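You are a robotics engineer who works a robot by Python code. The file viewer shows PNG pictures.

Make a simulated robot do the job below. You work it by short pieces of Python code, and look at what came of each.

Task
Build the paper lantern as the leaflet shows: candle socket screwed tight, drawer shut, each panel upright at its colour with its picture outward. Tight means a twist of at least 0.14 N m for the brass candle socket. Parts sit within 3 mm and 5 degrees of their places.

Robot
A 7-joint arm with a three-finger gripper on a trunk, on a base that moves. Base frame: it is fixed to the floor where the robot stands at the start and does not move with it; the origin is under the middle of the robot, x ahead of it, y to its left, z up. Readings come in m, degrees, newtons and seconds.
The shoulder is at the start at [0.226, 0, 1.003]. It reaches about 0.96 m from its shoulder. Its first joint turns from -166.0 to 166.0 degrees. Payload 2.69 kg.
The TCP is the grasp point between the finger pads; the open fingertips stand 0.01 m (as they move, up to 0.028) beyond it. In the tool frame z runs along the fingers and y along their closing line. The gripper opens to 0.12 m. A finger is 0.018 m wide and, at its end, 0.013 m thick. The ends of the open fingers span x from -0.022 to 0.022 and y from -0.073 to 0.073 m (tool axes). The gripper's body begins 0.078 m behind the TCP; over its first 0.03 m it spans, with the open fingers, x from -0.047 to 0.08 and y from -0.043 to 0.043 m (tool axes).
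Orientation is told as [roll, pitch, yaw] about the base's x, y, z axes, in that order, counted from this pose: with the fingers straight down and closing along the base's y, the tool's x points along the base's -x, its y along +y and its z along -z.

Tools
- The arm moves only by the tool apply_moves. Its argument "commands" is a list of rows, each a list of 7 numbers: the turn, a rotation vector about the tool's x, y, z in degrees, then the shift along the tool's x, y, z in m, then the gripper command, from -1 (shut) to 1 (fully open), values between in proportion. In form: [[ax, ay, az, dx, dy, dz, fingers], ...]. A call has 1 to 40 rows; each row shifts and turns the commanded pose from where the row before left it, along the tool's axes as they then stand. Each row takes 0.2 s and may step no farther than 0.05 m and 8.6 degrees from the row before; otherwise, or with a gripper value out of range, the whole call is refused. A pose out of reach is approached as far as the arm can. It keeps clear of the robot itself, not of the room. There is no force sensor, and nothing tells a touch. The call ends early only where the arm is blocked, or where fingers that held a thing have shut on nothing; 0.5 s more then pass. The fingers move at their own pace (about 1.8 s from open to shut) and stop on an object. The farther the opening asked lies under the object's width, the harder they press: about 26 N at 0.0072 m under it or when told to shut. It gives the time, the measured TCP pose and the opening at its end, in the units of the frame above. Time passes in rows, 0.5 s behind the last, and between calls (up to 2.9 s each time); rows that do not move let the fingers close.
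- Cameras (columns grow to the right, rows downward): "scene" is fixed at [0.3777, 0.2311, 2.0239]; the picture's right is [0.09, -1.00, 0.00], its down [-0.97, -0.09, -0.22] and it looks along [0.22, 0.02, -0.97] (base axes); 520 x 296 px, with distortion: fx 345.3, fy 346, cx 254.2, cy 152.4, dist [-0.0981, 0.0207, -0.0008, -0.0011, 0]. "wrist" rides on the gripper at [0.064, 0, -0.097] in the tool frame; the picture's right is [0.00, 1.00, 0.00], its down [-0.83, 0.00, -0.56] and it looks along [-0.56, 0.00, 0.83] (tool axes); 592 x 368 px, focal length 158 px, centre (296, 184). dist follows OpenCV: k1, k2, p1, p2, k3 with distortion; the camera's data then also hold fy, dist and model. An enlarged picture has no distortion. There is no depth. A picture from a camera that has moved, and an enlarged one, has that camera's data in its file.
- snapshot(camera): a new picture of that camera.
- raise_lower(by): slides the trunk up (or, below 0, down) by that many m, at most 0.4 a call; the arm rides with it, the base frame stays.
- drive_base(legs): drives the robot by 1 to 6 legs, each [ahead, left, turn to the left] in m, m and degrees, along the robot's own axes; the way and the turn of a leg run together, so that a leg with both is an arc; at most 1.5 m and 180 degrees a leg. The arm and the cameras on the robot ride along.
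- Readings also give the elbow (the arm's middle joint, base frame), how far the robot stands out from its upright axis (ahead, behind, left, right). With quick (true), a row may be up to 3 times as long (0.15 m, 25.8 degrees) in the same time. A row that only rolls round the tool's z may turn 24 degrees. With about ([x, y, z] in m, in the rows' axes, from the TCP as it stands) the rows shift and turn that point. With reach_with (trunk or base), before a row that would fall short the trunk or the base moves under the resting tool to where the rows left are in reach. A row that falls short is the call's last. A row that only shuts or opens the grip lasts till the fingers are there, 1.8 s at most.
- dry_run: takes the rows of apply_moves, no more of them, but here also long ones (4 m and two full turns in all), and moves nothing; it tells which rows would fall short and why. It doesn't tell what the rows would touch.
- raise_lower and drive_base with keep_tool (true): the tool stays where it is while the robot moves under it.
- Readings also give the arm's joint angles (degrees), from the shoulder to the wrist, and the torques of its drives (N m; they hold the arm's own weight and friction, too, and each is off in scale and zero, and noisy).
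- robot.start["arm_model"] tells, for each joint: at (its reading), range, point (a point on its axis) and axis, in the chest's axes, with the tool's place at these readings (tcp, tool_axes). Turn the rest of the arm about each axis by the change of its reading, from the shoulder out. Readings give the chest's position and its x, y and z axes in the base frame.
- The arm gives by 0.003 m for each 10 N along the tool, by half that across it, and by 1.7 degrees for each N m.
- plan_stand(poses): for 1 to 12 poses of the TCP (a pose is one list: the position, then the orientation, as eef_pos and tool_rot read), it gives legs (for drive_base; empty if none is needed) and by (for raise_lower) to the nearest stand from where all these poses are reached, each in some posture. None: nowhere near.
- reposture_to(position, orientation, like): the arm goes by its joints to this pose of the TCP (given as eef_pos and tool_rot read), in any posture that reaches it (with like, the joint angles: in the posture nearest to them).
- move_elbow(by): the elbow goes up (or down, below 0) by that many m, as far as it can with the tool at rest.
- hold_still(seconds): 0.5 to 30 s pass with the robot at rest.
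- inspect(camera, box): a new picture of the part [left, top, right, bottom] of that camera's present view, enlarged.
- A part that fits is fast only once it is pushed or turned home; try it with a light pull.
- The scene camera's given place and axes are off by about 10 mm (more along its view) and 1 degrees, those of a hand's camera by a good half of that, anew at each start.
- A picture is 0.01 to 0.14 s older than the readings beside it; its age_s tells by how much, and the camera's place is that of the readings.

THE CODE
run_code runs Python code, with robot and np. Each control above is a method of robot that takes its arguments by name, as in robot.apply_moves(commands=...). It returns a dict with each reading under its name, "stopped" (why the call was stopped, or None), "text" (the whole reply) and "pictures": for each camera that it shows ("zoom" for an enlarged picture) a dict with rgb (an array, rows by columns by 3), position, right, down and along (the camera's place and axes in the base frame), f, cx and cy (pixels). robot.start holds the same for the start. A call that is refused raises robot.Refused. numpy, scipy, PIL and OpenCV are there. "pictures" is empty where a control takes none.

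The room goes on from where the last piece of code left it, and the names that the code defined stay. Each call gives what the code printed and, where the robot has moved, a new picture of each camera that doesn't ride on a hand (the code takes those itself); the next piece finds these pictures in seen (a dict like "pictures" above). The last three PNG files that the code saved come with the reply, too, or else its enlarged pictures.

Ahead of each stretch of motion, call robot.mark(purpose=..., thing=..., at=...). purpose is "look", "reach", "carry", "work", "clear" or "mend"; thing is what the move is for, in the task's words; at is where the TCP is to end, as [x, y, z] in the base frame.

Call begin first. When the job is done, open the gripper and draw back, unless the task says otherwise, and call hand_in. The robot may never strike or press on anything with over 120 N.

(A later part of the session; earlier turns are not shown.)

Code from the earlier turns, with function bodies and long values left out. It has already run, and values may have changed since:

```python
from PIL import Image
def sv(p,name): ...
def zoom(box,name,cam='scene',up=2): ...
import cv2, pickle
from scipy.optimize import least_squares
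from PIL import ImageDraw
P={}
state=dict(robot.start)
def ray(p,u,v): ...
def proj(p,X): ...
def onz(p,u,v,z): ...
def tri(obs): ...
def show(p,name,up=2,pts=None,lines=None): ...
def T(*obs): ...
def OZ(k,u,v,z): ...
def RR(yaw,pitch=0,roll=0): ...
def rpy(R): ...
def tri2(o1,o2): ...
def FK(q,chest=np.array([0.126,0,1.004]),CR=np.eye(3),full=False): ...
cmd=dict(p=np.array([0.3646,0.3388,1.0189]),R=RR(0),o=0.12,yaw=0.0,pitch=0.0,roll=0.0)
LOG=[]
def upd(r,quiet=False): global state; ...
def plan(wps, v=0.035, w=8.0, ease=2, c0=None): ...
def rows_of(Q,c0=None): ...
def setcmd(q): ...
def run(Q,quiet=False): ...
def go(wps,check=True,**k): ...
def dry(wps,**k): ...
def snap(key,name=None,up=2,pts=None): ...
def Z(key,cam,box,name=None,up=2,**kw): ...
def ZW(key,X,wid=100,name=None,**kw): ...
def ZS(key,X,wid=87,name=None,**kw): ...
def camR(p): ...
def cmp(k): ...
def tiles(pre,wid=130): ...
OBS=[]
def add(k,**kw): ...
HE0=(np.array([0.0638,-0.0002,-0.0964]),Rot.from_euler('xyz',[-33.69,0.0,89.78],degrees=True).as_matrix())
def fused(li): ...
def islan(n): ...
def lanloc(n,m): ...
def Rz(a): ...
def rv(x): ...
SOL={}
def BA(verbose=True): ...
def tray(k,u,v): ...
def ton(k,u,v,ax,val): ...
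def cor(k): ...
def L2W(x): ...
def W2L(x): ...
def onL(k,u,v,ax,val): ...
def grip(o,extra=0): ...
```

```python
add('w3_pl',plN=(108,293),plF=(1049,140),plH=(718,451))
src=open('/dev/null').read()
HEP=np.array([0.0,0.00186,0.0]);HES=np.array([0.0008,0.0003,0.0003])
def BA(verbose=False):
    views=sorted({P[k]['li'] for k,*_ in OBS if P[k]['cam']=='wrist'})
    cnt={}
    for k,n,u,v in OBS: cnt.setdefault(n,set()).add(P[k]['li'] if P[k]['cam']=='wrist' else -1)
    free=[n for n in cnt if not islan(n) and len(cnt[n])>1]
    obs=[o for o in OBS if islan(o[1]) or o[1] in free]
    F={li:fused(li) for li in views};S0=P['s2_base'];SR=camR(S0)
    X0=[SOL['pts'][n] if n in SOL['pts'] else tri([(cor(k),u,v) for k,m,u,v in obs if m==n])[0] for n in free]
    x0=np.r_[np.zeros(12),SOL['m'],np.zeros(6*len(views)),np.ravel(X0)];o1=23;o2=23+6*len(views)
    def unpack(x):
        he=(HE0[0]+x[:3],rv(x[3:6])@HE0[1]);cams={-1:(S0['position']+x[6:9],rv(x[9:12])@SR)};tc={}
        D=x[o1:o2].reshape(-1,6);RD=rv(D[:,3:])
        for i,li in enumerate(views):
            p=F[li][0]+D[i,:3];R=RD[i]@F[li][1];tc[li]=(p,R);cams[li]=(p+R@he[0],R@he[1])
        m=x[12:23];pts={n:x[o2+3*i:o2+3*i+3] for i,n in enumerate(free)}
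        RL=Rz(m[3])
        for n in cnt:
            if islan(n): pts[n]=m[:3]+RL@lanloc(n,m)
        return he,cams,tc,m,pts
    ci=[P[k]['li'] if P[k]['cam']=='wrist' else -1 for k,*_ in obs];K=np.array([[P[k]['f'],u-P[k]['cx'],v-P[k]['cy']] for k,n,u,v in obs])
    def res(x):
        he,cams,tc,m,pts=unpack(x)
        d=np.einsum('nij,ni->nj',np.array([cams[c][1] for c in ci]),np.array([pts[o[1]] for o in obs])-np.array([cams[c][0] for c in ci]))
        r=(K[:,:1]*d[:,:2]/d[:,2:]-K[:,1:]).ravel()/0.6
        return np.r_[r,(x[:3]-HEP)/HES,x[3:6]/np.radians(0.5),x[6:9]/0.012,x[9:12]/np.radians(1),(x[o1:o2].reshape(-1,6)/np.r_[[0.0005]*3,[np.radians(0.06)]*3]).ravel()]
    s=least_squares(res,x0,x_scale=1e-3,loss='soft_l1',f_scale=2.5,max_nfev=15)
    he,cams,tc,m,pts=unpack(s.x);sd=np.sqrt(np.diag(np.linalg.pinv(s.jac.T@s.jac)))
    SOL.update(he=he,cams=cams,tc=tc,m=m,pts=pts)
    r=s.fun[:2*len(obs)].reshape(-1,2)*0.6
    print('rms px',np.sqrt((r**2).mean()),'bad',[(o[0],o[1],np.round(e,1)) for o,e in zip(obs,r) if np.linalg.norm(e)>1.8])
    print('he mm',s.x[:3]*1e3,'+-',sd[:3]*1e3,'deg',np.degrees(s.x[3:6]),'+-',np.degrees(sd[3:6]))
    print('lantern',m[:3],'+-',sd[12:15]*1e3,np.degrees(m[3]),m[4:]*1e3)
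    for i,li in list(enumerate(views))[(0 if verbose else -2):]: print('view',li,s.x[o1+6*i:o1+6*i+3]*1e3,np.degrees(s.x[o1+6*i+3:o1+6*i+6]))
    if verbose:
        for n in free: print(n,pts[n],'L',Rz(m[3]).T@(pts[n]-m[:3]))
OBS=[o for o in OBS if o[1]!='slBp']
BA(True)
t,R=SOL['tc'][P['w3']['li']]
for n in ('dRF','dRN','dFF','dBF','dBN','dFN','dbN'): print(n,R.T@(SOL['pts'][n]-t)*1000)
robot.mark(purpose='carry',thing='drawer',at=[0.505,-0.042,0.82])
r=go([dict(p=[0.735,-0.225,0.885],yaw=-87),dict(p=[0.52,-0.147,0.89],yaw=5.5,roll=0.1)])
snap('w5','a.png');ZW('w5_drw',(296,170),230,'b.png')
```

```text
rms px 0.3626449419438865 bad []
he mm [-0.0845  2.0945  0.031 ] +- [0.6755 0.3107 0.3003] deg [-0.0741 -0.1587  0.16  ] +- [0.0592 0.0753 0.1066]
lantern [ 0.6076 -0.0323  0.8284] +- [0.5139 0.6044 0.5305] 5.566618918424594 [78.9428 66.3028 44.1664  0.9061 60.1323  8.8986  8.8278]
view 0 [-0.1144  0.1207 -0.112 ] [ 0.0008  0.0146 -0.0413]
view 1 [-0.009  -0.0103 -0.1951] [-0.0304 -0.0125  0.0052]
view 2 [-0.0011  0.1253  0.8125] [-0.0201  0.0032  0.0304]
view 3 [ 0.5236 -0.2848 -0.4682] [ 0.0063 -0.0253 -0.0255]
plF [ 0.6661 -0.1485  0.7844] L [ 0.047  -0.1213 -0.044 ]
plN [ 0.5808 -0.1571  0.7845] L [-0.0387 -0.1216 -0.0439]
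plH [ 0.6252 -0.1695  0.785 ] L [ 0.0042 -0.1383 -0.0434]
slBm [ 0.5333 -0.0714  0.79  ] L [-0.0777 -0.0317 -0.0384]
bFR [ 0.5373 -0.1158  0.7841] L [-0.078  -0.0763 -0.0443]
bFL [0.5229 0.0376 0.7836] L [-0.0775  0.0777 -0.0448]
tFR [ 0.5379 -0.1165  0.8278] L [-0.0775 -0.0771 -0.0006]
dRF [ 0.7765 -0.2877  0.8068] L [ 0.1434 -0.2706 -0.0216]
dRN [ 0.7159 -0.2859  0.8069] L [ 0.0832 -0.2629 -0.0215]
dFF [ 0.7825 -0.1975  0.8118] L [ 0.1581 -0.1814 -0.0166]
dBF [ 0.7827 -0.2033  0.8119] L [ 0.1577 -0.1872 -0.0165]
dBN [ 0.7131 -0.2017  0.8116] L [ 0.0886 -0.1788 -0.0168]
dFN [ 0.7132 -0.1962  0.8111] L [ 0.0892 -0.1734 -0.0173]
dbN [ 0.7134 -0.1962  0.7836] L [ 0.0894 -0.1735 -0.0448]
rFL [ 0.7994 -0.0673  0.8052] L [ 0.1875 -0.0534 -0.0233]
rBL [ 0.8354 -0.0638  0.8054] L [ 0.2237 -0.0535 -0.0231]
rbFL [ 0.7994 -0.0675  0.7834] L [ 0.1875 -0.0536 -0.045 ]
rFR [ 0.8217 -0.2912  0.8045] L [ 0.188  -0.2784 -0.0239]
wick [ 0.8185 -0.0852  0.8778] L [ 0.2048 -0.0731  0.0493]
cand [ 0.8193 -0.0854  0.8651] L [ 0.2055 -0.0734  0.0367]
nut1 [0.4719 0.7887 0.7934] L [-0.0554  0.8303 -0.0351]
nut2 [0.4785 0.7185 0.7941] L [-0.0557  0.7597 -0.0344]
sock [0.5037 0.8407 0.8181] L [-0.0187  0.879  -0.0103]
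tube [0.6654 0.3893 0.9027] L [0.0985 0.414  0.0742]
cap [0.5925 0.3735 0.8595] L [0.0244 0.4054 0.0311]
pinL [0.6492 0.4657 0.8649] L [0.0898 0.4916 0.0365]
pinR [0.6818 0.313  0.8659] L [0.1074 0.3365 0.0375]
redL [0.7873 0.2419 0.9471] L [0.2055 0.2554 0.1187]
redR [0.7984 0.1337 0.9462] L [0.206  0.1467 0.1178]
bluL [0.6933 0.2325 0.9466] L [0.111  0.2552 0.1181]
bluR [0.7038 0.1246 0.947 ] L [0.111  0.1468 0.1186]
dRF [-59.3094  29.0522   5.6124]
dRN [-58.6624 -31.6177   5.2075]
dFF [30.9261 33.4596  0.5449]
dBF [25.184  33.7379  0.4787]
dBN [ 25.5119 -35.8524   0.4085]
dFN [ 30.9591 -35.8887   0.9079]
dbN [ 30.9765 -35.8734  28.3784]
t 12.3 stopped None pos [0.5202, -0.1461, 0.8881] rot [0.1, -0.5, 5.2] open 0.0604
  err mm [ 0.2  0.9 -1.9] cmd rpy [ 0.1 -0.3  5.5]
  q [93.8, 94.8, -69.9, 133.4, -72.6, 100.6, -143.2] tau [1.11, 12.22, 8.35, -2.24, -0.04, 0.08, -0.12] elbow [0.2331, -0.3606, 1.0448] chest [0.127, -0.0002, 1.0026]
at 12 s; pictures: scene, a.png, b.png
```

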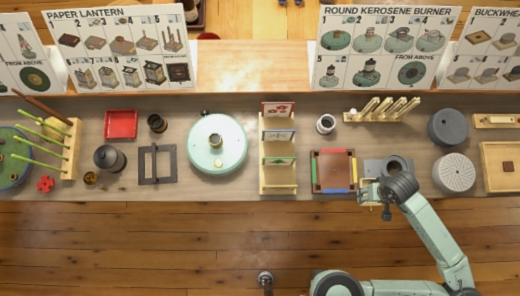

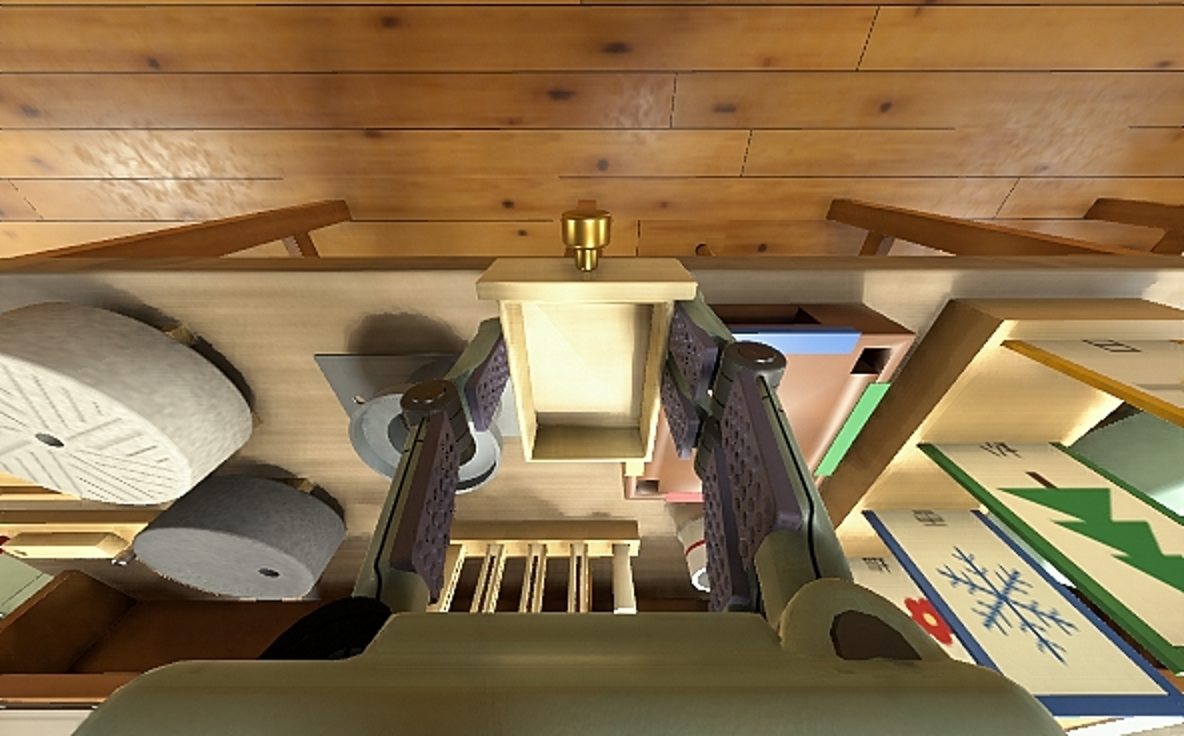

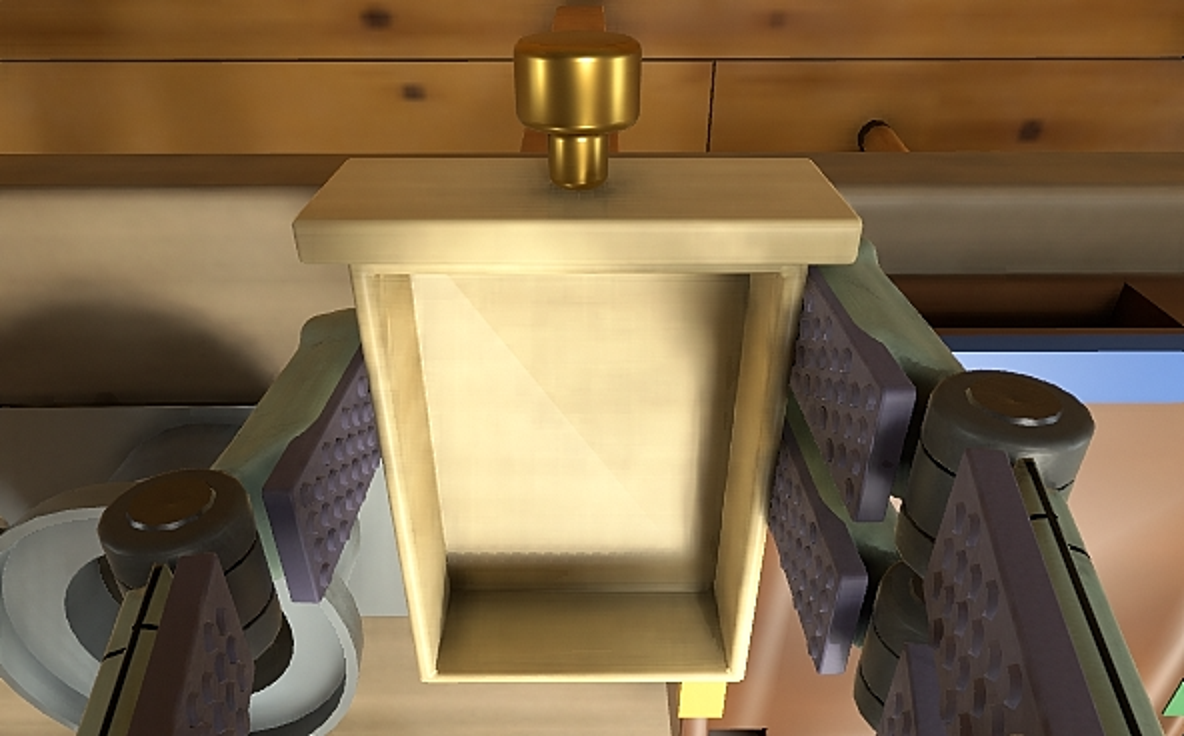

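```python
ZW('w5_b',(410,195),150,'a.png');ZW('w5_pan',(505,262),300,'b.png');ZW('w5_r',(300,270),110,'c.png')
print(onz(cor('w2'),283/2,495/2,0),onz(cor('w2'),100/2,90/2,0))
print('legs',onz(cor('w5'),345/2,202/2,0),onz(cor('w5'),835/2,200/2,0),onz(cor('w5'),588/2,200/2,0),onz(cor('w5'),1100/2,198/2,0),'edge',onz(cor('w5'),400/2,272/2,0.7835),onz(cor('w5'),1000/2,268/2,0.7835))
```

```text
[-0.4318 -2.0227  0.    ] [-0.5289 -0.344   0.    ]
legs [ 0.6345 -0.8175  0.    ] [0.5036 0.5327 0.    ] [ 0.5672 -0.1486  0.    ] [0.4306 1.2623 0.    ] edge [ 0.5305 -0.2662  0.7835] [0.4928 0.1131 0.7835]
at 12 s; pictures: a.png, b.png, c.png
```

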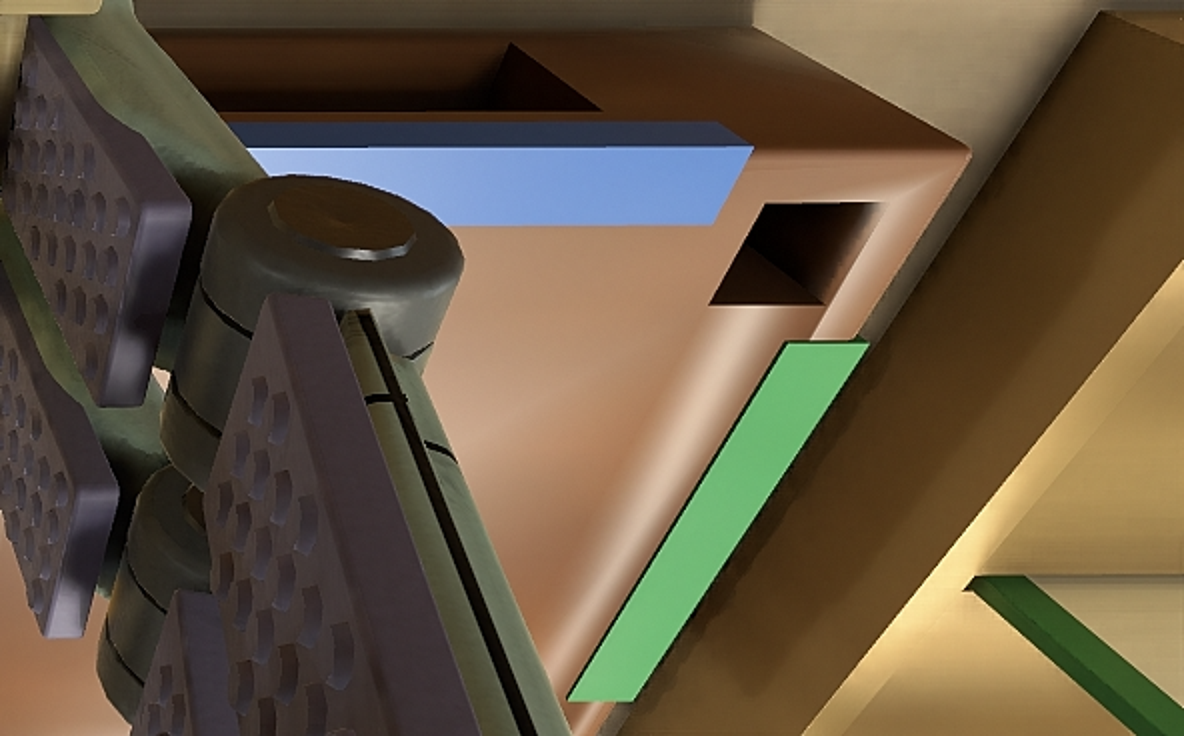

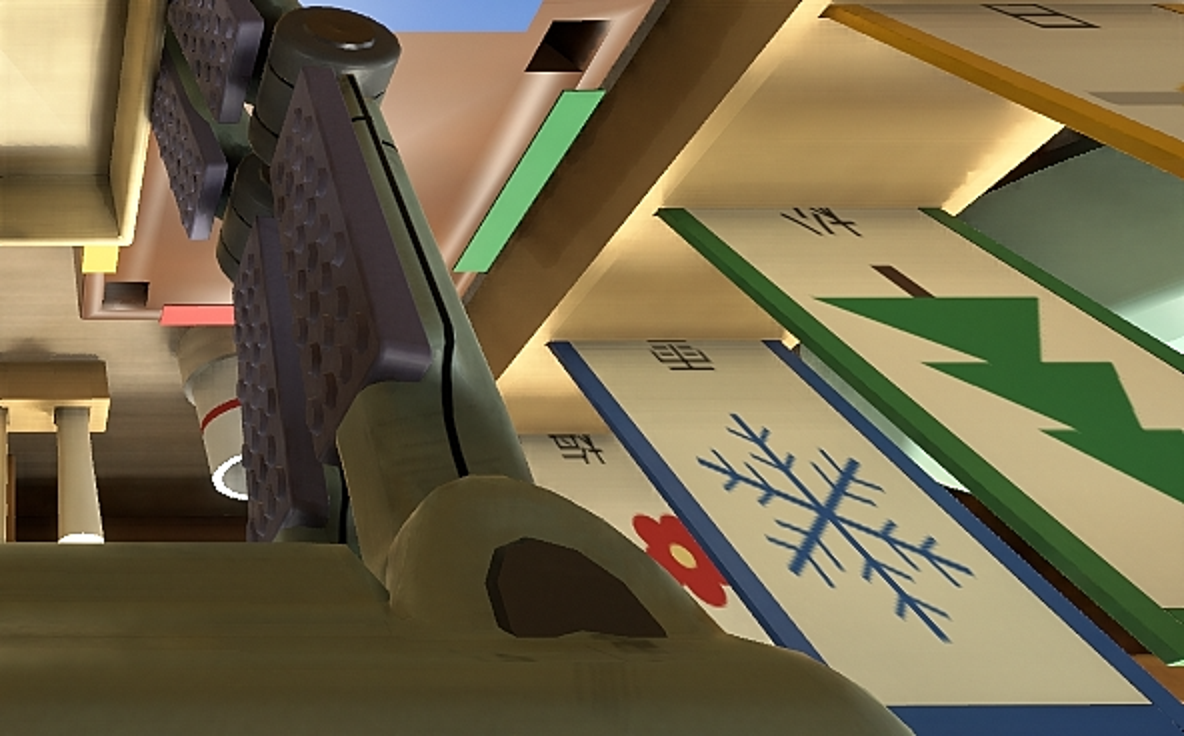

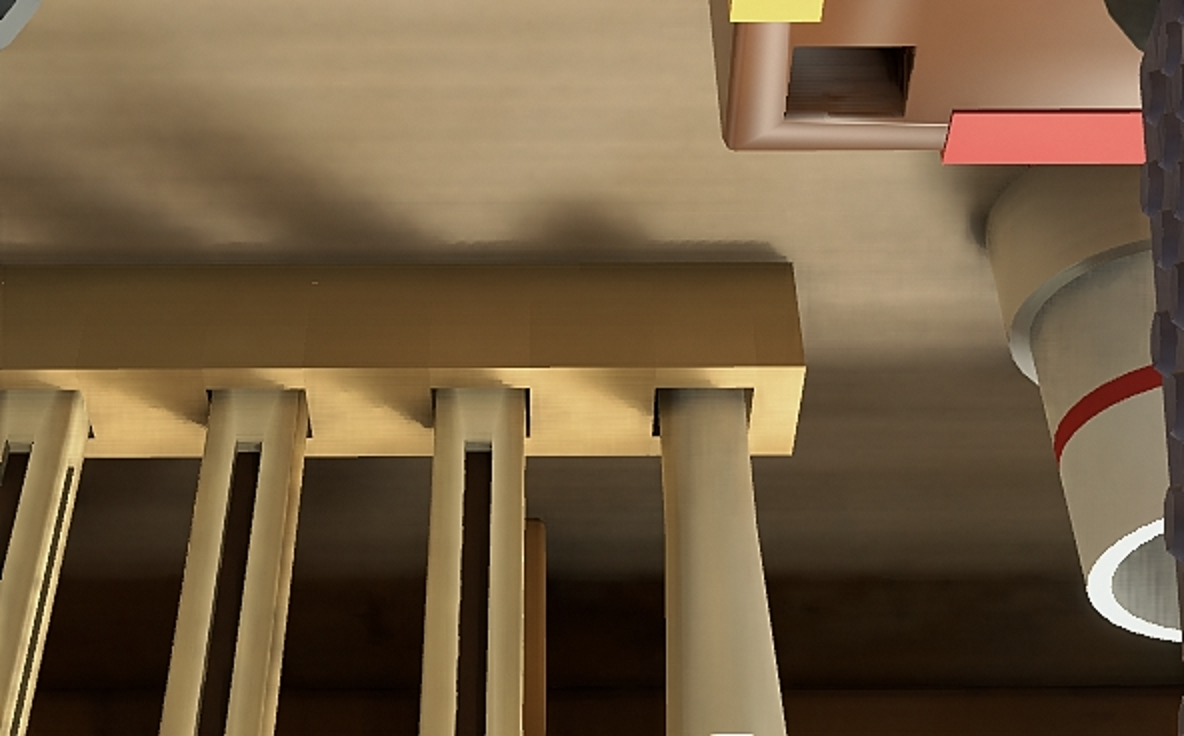

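```python
add('w5_b',Bop=(754,147),Bip=(714,224),Hmpmm=(764,203),Hmpmp=(884,202),Hmppm=(709,305),Hmppp=(824,304),Gim=(786,342),Gom=(870,342),Gip=(568,700),Gop=(634,701),bFL=(752,27))
add('w5_r',Yop=(730,22),Yip=(821,21),Rim=(952,112),Rom=(942,164),Hpmmp=(916,46),Hpmmm=(793,47),rFL=(806,366),rBL=(794,455),rbFL=(792,263))
BA()
for c in [(511,42),(603,110),(752,27),(972,154)]: print(onL('w5_b',*c,0,-0.0773)*1000)
def drive(legs):
    r0=state;p0,Ra=fused(len(LOG)-1)
    c0=np.array(r0['chest position']);A0=np.array(r0['chest axes']).T
    r=robot.drive_base(legs=legs)
    c1=np.array(r['chest position']);A1=np.array(r['chest axes']).T
    dy=np.arctan2(A1[1,0],A1[0,0])-np.arctan2(A0[1,0],A0[0,0])
    pn=c1+Rz(dy)@(cmd['p']-c0)
    setcmd(np.r_[pn,cmd['yaw']+np.degrees(dy),cmd['pitch'],cmd['roll'],cmd['o']]);upd(r);print(r['robot x, y, heading'],np.degrees(dy));return r
r=drive([[-0.06,0.10,0]])
snap('w6','a.png');cmp('w6');ZW('w6_b',(296,235),260,'b.png')
```

```text
rms px 0.3852488801884075 bad []
he mm [ 0.3504  1.8526 -0.0019] +- [0.4774 0.2683 0.2999] deg [-0.0325 -0.1563  0.1276] +- [0.0487 0.0621 0.0818]
lantern [ 0.607 -0.032  0.829] +- [0.422  0.4164 0.4709] 5.602514808260452 [78.8271 66.0851 44.1074  0.9584 60.0034  8.8875  8.8314]
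view 3 [-0.0114 -0.093  -0.2883] [ 0.0048 -0.0214 -0.0234]
view 5 [-0.1483 -0.1661 -0.0812] [-0.0273 -0.0199 -0.0164]
[-77.3     32.3072 -39.104 ]
[-77.3     32.451  -13.7098]
[-77.3     76.9306 -44.9577]
[-77.3     76.102    0.5894]
t 13.9 stopped None pos [0.4601, -0.0479, 0.8891] rot [0.1, -0.5, 5.1] open 0.0604
  err mm [ 2.1  0.9 -0.2] cmd rpy [ 0.1 -0.3  5.5]
  q [93.7, 94.8, -70.0, 133.4, -72.7, 100.5, -143.1] tau [1.44, 12.27, 8.78, -1.77, -0.18, 0.01, -0.13] elbow [0.1764, -0.2625, 1.0438] chest [0.065, 0.098, 1.0019]
[-0.0646, 0.1001, 0.3] 0.0
w6 read [ 0.4601 -0.0479  0.8891] [ 0.1 -0.5  5.1] cam in tool [ 0.0639 -0.0012 -0.0967] [-33.7412   0.0483  89.6152]
w6 fk [ 0.4597 -0.0491  0.8876] [ 0.1203 -0.4794  5.3043] cam in tool [ 0.0635  0.0002 -0.0982] [-33.762    0.0261  89.8194]
w6 cmd [ 0.458  -0.0488  0.8893] [ 0.1 -0.3  5.5] cam in tool [ 0.0621 -0.     -0.0962] [-33.9418   0.0448  90.0147]
at 14 s; pictures: scene, a.png, b.png
```

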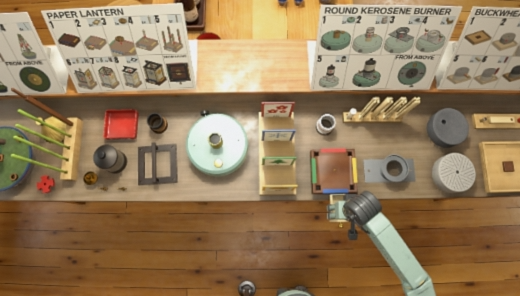

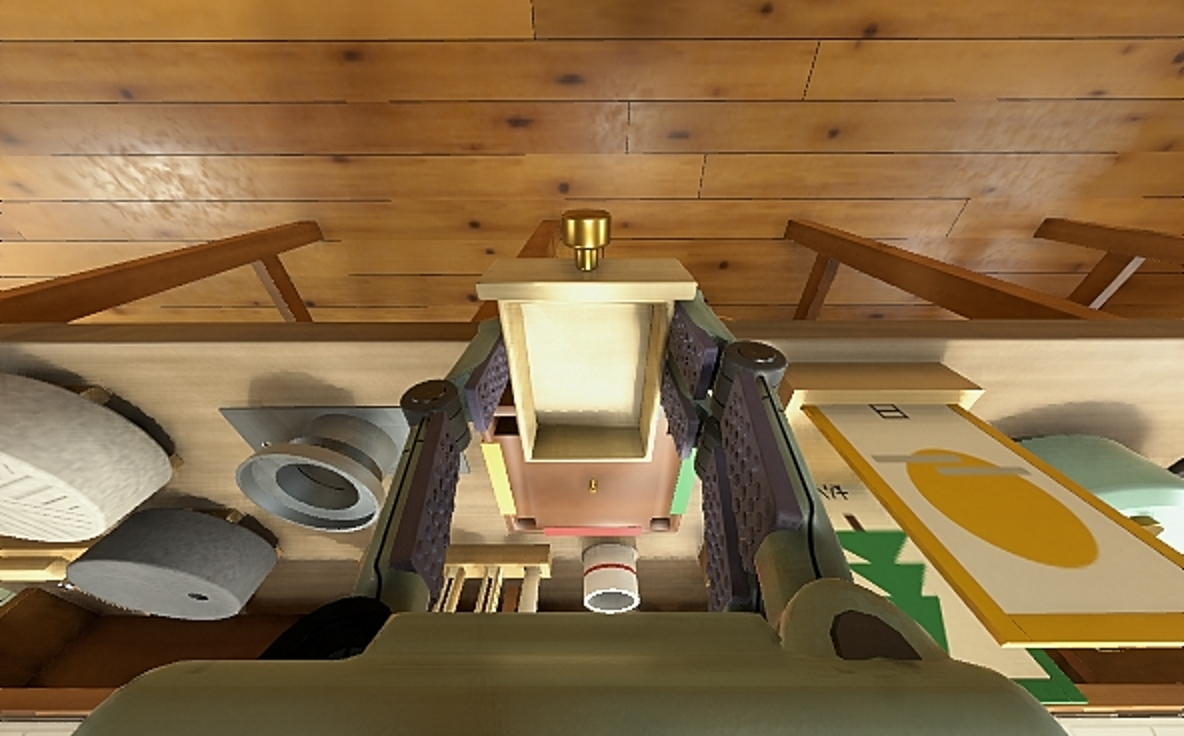

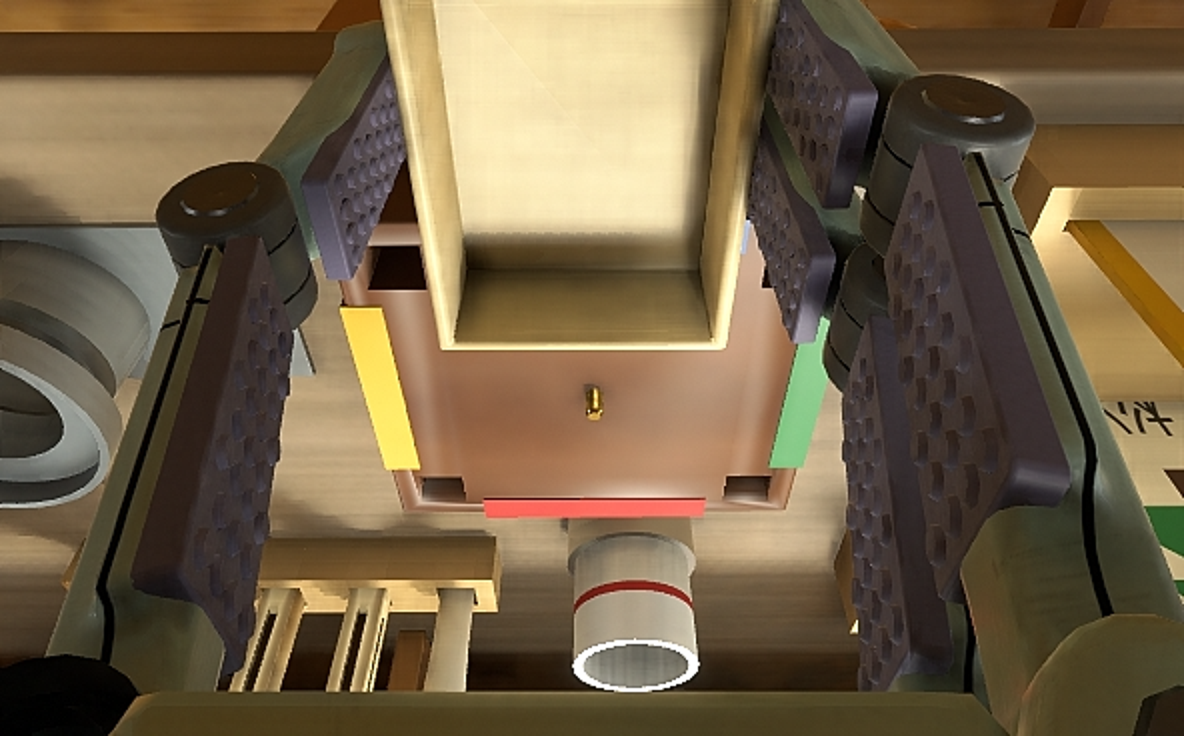

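```python
from scipy.ndimage import map_coordinates
def lan_edges():
    m=SOL['m'];E=[]
    for s in 'RGBY':
        c=[lanloc(s+t,m) for t in ('op','om','im','ip')];ce=np.mean(c,0)
        for i in range(4): E.append((s,c[i],c[(i+1)%4],ce))
    for a in 'pm':
        for b in 'pm':
            c=[lanloc('H'+a+b+t,m) for t in ('pp','pm','mm','mp')];ce=np.mean(c,0)
            for i in range(4): E.append(('H'+a+b,c[i],c[(i+1)%4],ce))
    return E
def hue_ok(s,c):
    h,sa,v=cv2.cvtColor(np.uint8([[np.clip(c,0,255)]]),cv2.COLOR_RGB2HSV)[0,0].astype(float)
    return {'R':(h<6 or h>170) and sa>70 and v>130,'G':45<h<85 and sa>50 and v>70,'B':100<h<125 and sa>40 and v>90,'Y':19<h<34 and sa>90 and v>170,'brown':3<h<17 and sa>50}[s]
def track(keys,holes=('Hpp','Hpm','Hmp','Hmm'),name=None,store=True):
    li=P[keys[0]]['li'];p0,Ra=fused(li);he=SOL['he'];x=np.zeros(6)
    def cam(x): R=rv(x[3:])@Ra;return p0+x[:3]+R@he[0],R@he[1]
    def pr(k,X,c):
        d=(X-c[0])@c[1];p=P[k];return p['f']*d[...,:2]/d[...,2:]+[p['cx'],p['cy']]
    for rng in (0.003,0.0012,0.0007):
        c=cam(x);M=[];cl=W2L(c[0])
        for k in keys:
            im=P[k]['rgb'].astype(float)
            for s,A,B,ce in lan_edges():
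                if s[0]=='H' and s not in holes: continue
                out=(A+B)/2-ce;out/=np.linalg.norm(out)
                if s[0]!='H' and (cl-A)@out>0 and True: w=0.5
                else: w=1
                n=max(4,int(np.linalg.norm(B-A)/0.004))
                for t in np.linspace(0,1,n+2)[1:-1]:
                    X=L2W(A+(B-A)*t);dep=(X-c[0])@c[1][:,2]
                    if dep<0.03: continue
                    u=pr(k,X,c);tg=pr(k,L2W(A+(B-A)*(t+.01)),c)-u;tg/=np.linalg.norm(tg);nr=np.array([-tg[1],tg[0]])
                    if nr@(pr(k,L2W(A+(B-A)*t+out*0.001),c)-u)<0: nr=-nr
                    R_=max(2,rng*P[k]['f']/dep)
                    if not(R_+4<u[0]<588-R_ and R_+4<u[1]<364-R_): continue
                    ss=np.arange(-R_-3,R_+3.01,0.25);uv=u+ss[:,None]*nr-0.5
                    pf=np.stack([map_coordinates(im[...,ch],[uv[:,1],uv[:,0]],order=1) for ch in range(3)],1)
                    g=np.linalg.norm(pf[6:]-pf[:-6],axis=1);g[:9]=0;g[-9:]=0;j=g.argmax()
                    if g[j]<30 or j<=9 or j>=len(g)-10: continue
                    ci,co=pf[j+3-9],pf[j+3+9]
                    if s[0]=='H':
                        if not(hue_ok('brown',co) and ci.sum()<0.7*co.sum()): continue
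                    elif not hue_ok(s,ci): continue
                    ww=np.maximum(g[j-4:j+5]-0.5*g[j],0);so=(ss[j+3-4:j+3+5]*ww).sum()/ww.sum()
                    M.append((k,X,u+so*nr,nr,w))
        if len(M)<8: print('few',len(M));return p0,Ra
        XX=np.array([m[1] for m in M]);UU=np.array([m[2]-[P[m[0]]['cx'],P[m[0]]['cy']] for m in M]);NN=np.array([m[3] for m in M]);FF=np.array([P[m[0]]['f'] for m in M]);WW=np.array([m[4] for m in M])
        def res(x):
            c=cam(x);d=(XX-c[0])@c[1];return np.r_[WW*((FF[:,None]*d[:,:2]/d[:,2:]-UU)*NN).sum(1)/0.7,x[:3]/0.0007,x[3:]/np.radians(0.06)]
        s_=least_squares(res,x,x_scale=1e-3,loss='soft_l1');x=s_.x
    R=rv(x[3:])@Ra;p=p0+x[:3]
    print('track n',len(M),'med px',np.median(np.abs(s_.fun[:-6]))*0.7,'d mm',x[:3]*1e3,'deg',np.degrees(x[3:]),'| TCP in L',W2L(p)*1e3,'rpy',rpy(R))
    if store: SOL['tc'][li]=(p,R);SOL['cams'][li]=cam(x)
    if name:
        im=Image.fromarray(P[keys[0]]['rgb']).resize((1184,736),Image.BICUBIC);d=ImageDraw.Draw(im)
        for m in M:
            if m[0]==keys[0]: u,v=m[2]*2;d.ellipse([u-1.5,v-1.5,u+1.5,v+1.5],fill=(255,0,255))
        im.save(name)
    return p,R
track(['w6_b'])
tgt=L2W([-0.145,0,-0.0094])
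r=go([dict(p=tgt+[-0.001,0,0.001],yaw=5.8,pitch=0.45,roll=-0.1)],v=0.025)
snap('w7');ZW('w7_b',(296,240),200,'a.png');track(['w7_b'],name='b.png');cmp('w7')
```

```text
track n 177 med px 0.13127654229467134 d mm [-0.4274 -0.0714 -0.5225] deg [-0.018   0.0709  0.0334] | TCP in L [-148.3815   -2.0832   59.2235] rpy [ 0.111  -0.438   5.2565]
t 15.3 stopped None pos [0.4617, -0.0441, 0.8199] rot [-0.1, 0.1, 5.2] open 0.0604
  err mm [-0.0195  2.0994 -0.6508] cmd rpy [-0.1   0.45  5.8 ]
  q [93.9, 94.4, -82.1, 136.0, -81.2, 92.5, -142.7] tau [1.41, 11.87, 9.11, -0.55, -0.09, -0.03, -0.14] elbow [0.1753, -0.2601, 1.0359] chest [0.0647, 0.0982, 1.0024]
track n 116 med px 0.16747548773957402 d mm [ 0.2159 -0.3309  0.3156] deg [0.0298 0.08   0.1714] | TCP in L [-144.7109    1.8145   -9.2759] rpy [-0.0556  0.2212  5.4346]
w7 read [ 0.4617 -0.0441  0.8199] [-0.1  0.1  5.2] cam in tool [ 0.062   0.0003 -0.0955] [-33.6537   0.0014  89.6742]
w7 fk [ 0.4627 -0.0447  0.8192] [-0.0796  0.1964  5.2837] cam in tool [ 0.0631  0.0012 -0.0961] [-33.7499  -0.0193  89.758 ]
w7 cmd [ 0.4617 -0.0462  0.8206] [-0.1   0.45  5.8 ] cam in tool [ 0.0624  0.0031 -0.0945] [-34.0026   0.0041  90.2747]
at 15 s; pictures: scene, a.png, b.png
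```

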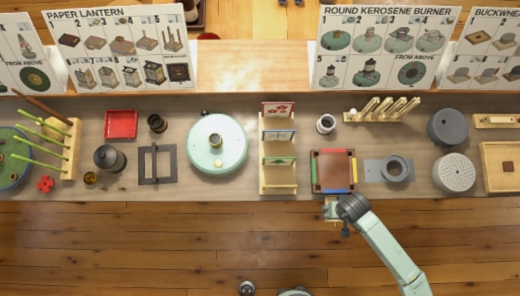

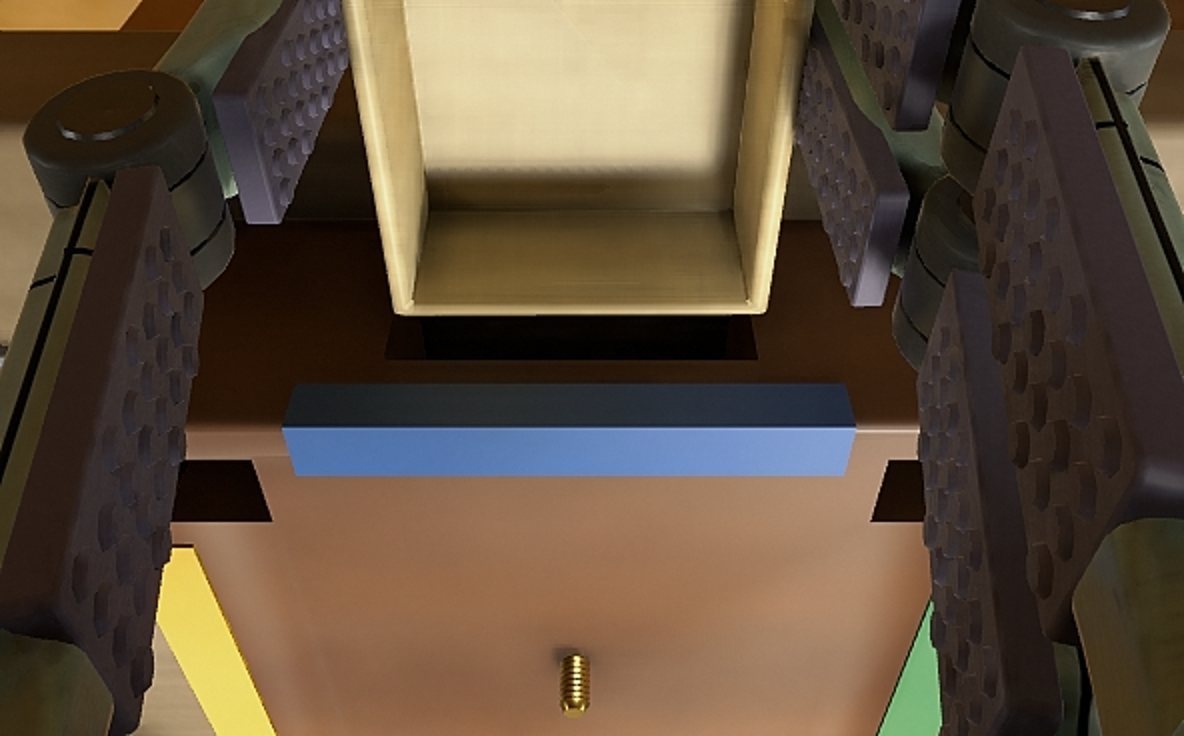

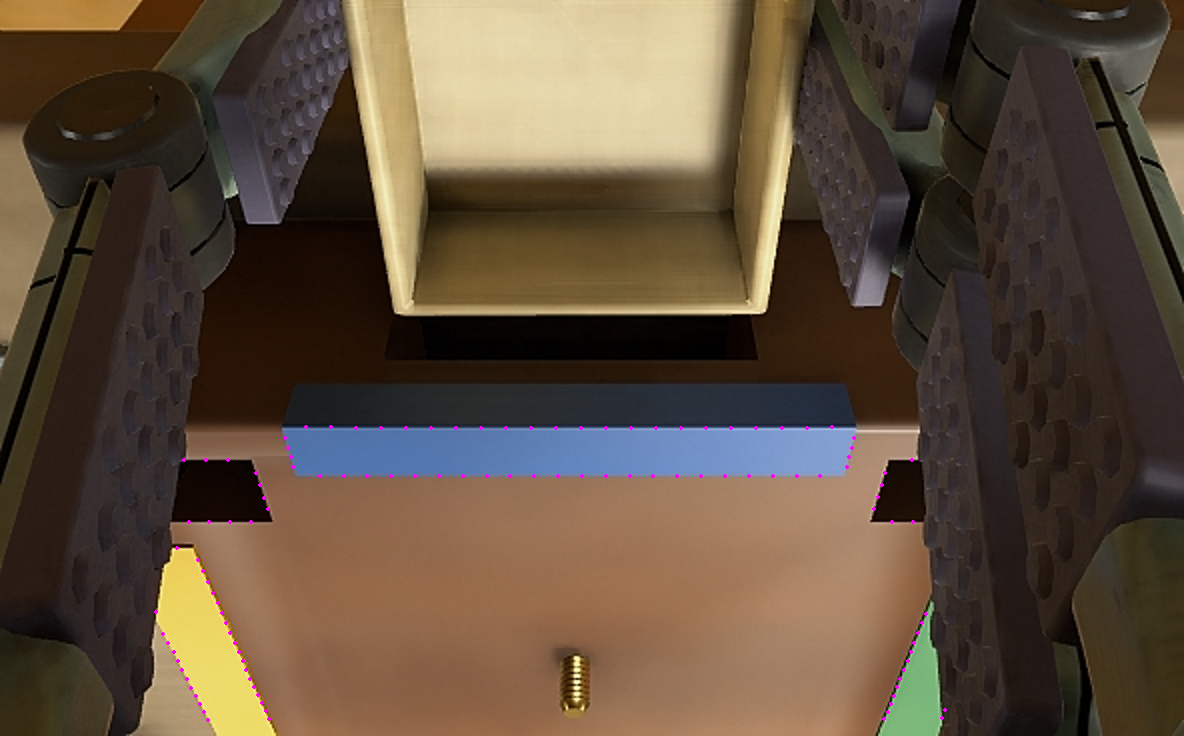

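```python
for c in [(385,360),(758,360)]: print(onL('w7_b',*c,0,-0.0773)*1000)
ZW('w7_stud',L2W([0,0,0.004]),40,'b.png')
def cur():
    li=len(LOG)-1
    return SOL['tc'][li] if li in SOL['tc'] else fused(li)
def off(): return cmd['p']-cur()[0]
o=off()
r=go([dict(p=L2W([-0.1385,0,-0.0094])+o,yaw=5.95),dict(p=L2W([-0.104,0,-0.0094])+o)],v=0.007,ease=1)
snap('w8');ZW('w8_b',(296,200),260,'a.png');track(['w8_b'])
```

```text
[-77.3    -30.9141 -12.6918]
[-77.3     31.1429 -12.6547]
t 17.0 stopped None pos [0.4961, -0.0435, 0.8195] rot [0.0, 1.7, 5.7] open 0.0608
  err mm [-6.3131  0.5307 -0.9267] cmd rpy [-0.1   0.45  5.95]
  q [87.6, 95.1, -83.5, 129.3, -80.9, 93.2, -143.7] tau [-1.02, 11.83, 13.19, -5.15, -3.7, -4.08, -0.24] elbow [0.217, -0.2596, 1.0366] chest [0.0636, 0.0993, 1.0044]
track n 65 med px 0.2448109479832777 d mm [-1.1217 -0.3743  0.1972] deg [-0.0008  0.0165  0.0064] | TCP in L [-111.5134   -0.3279   -7.6514] rpy [0.003  1.7109 5.8206]
at 17 s; pictures: scene, b.png, a.png
```

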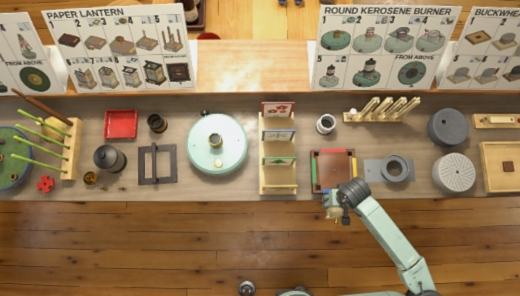

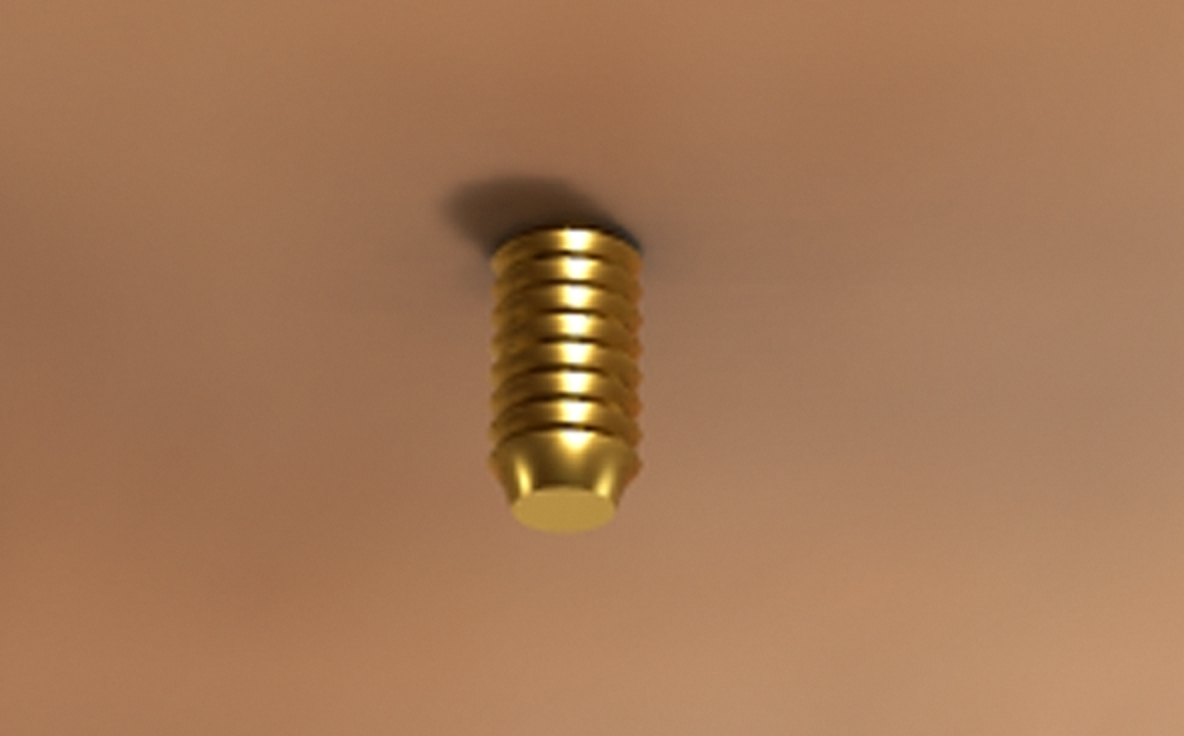

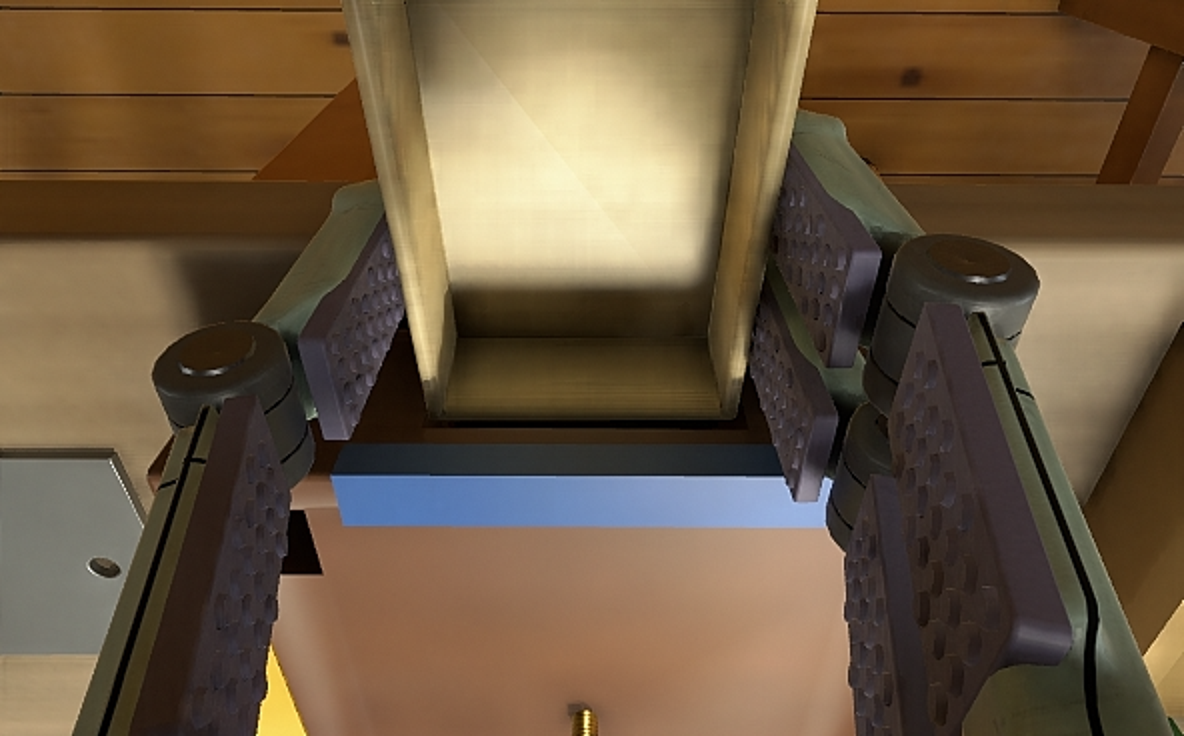

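```python
show(P['w8'],'a.png');ZW('w8_slot',(296,205),130,'b.png');ZS('s8_base',[0.61,-0.045,0.827],92,'c.png')
ZW('w8_drw',(296,130),330)
```

```text
at 17 s; pictures: a.png, b.png, c.png
```

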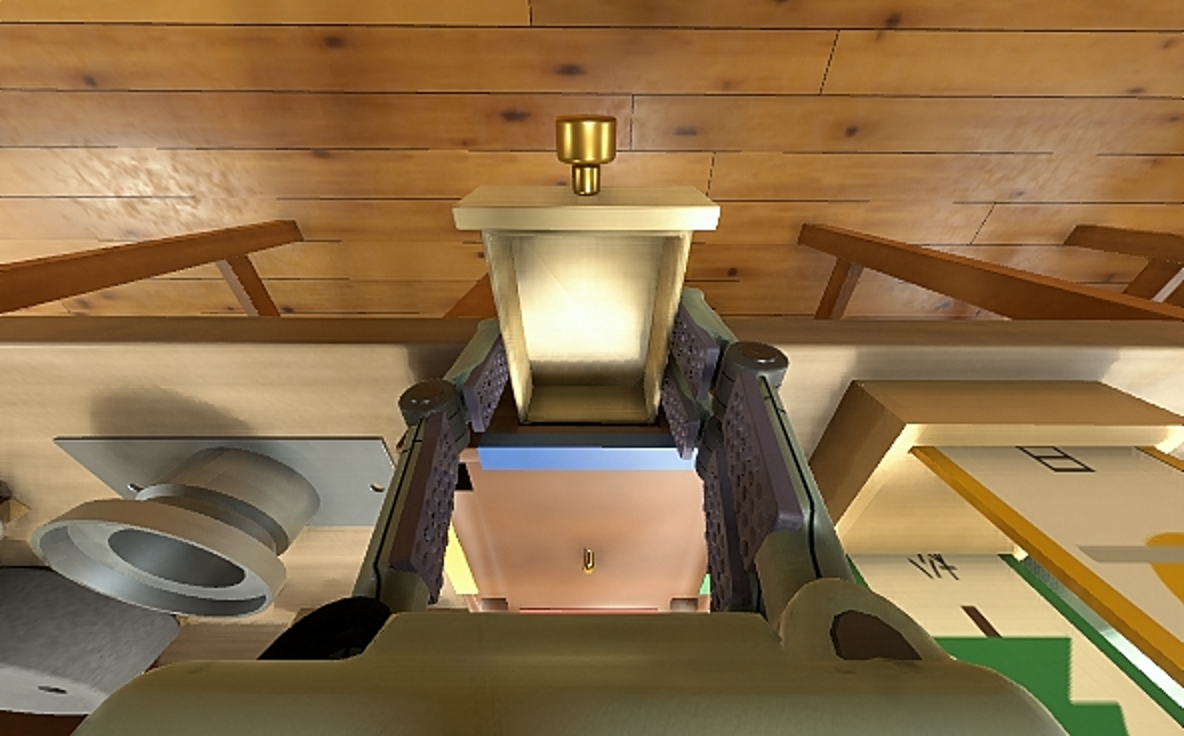

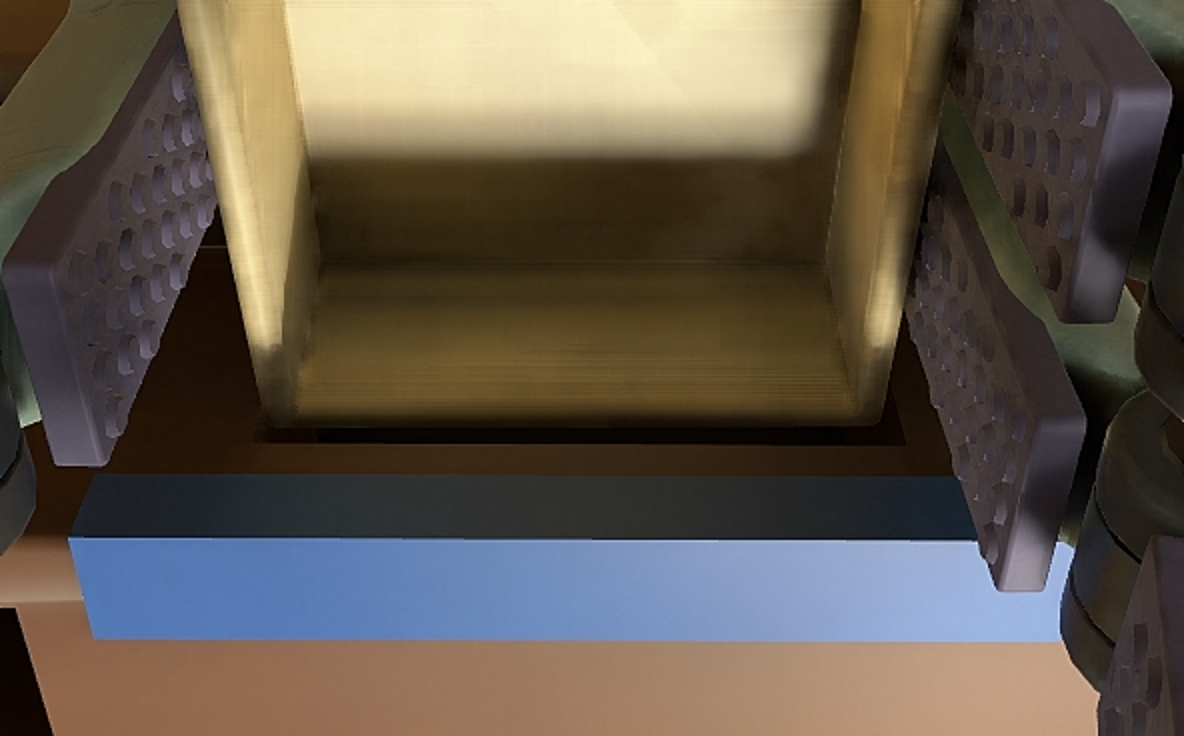

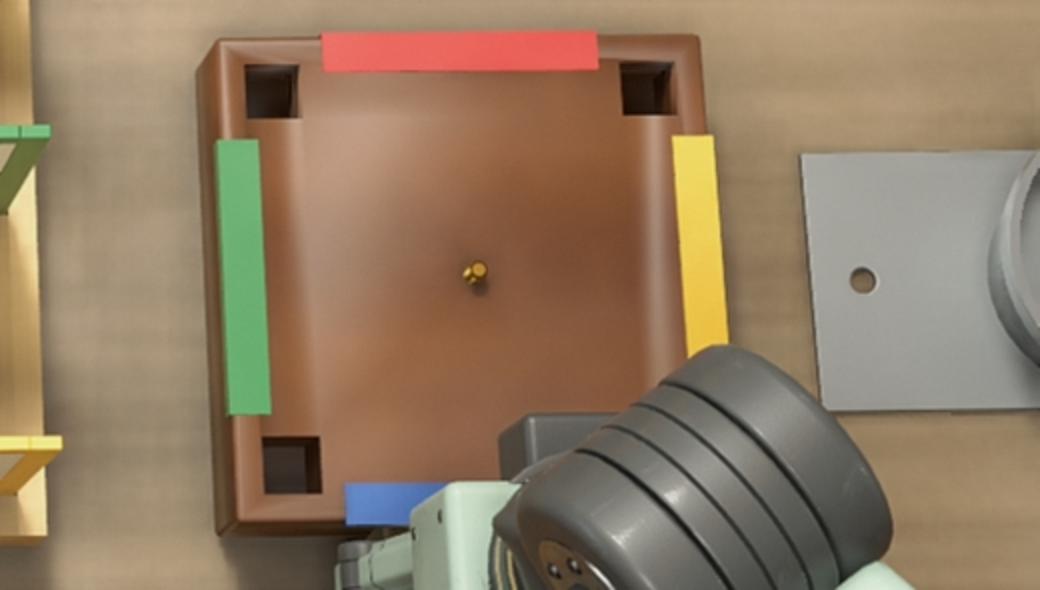

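```python
add('w0_base',slTp=(680,275),slTm=(387,299));add('w5_b',slTp=(603,110))
add('w7_b',slTp=(758,360),slTm=(385,360),Bom=(282,428),Bop=(856,428),Bim=(295,476),Bip=(846,476),Hmmmp=(252,460),Hmmpp=(272,522),Hmpmm=(889,460),Hmppm=(870,522),Yim=(194,547))
add('w7_stud',stud=(563,510))
add('w6_b',Yom=(341,308),Yim=(381,308),Yop=(386,469),Yip=(419,469),Gip=(769,468),Gop=(802,468),Rim=(484,500),Rom=(486,517),Rip=(705,499),Rop=(703,516),stud=(595,415))
BA()
for n in ('slTp','slTm','slBm','bFL','bFR'): print(n,W2L(SOL['pts'][n])*1e3)
print(onL('w5_b',511,42,1,0.031)*1e3,onL('w5_b',603,110,1,0.031)*1e3,onL('w0_base',497,226,1,-0.031)*1e3)
DM=dict(dFN=[31,-34.7,0.6],dFF=[31,34.7,0.6],dBN=[25.3,-34.8,0.45],dBF=[25.3,34.8,0.45],dbN=[31,-34.7,28.4],dbF=[31,34.7,28.4],dRN=[-59,-30.3,5.4],dRF=[-59,30.3,5.4])
def tproj(k,X):
    d=SOL['he'][1].T@(np.array(X)-SOL['he'][0]);p=P[k];return 2*(p['f']*d[:2]/d[2]+[p['cx'],p['cy']])
def fit_tool(model,obs):
    def res(x): return np.concatenate([(tproj(k,rv(x[3:])@(np.array(model[n])/1e3)+x[:3])-[u,v]) for k,n,u,v in obs])
    s=least_squares(res,np.zeros(6),x_scale=1e-3);print('fit',s.x[:3]*1e3,np.degrees(s.x[3:]),'res',np.round(s.fun,1));return s.x
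x5=fit_tool(DM,[('w5_drw',n,*c) for n,c in dict(dFN=(291,219),dFF=(863,219),dBN=(299,264),dBF=(855,264),dbN=(348,158),dbF=(810,159),dRN=(421,681),dRF=(744,681)).items()])
x8=fit_tool(DM,[('w8',n,*c) for n,c in dict(dFN=(453,207),dFF=(720,206),dBN=(458,230),dBF=(716,230),dbN=(477,186),dbF=(697,185)).items()]+[('w8_slot','dRN',268,427),('w8_slot','dRF',880,427)])
```

```text
rms px 0.3836408253142416 bad []
he mm [ 0.4112  1.8631 -0.003 ] +- [0.4343 0.2595 0.2999] deg [-0.0086 -0.0997  0.0836] +- [0.0428 0.0553 0.0792]
lantern [ 0.6069 -0.0319  0.8288] +- [0.3957 0.372  0.4367] 5.616243285409908 [78.8234 66.0809 44.1204  0.928  59.9969  8.9001  9.2433]
view 6 [-0.4765 -0.0244 -0.2762] [-0.0077  0.0287  0.0269]
view 7 [ 0.1049 -0.0628  0.33  ] [-0.0325  0.0103  0.0321]
slTp [-78.0632  31.1674 -12.2003]
slTm [-78.1848 -30.6786 -12.0691]
slBm [-77.556  -31.7278 -38.3216]
bFL [-77.2263  77.3104 -45.2911]
bFR [-77.9053 -76.1655 -44.2193]
[-78.12    31.     -37.2882] [-78.1925  31.     -11.9406] [-77.8485 -31.     -37.7699]
fit [ 0.4277 -0.0135  0.2374] [ 0.069  -0.048  -0.1273] res [ 0.3  0.2 -0.8  0.   0.4  0.3 -0.   0.1 -0.1 -0.1  0.9 -1.2 -0.3  0.5 -0.6  0.2]
fit [22.4941  0.2737 -3.0931] [0.2385 5.9064 0.0419] res [-1.7 -0.6  1.2  1.1 -1.3 -0.1  0.2  0.4  3.3 -0.7 -3.   0.9 -0.2  0.1  0.7 -0.5]
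at 17 s; pictures: none, as the robot has not moved
```

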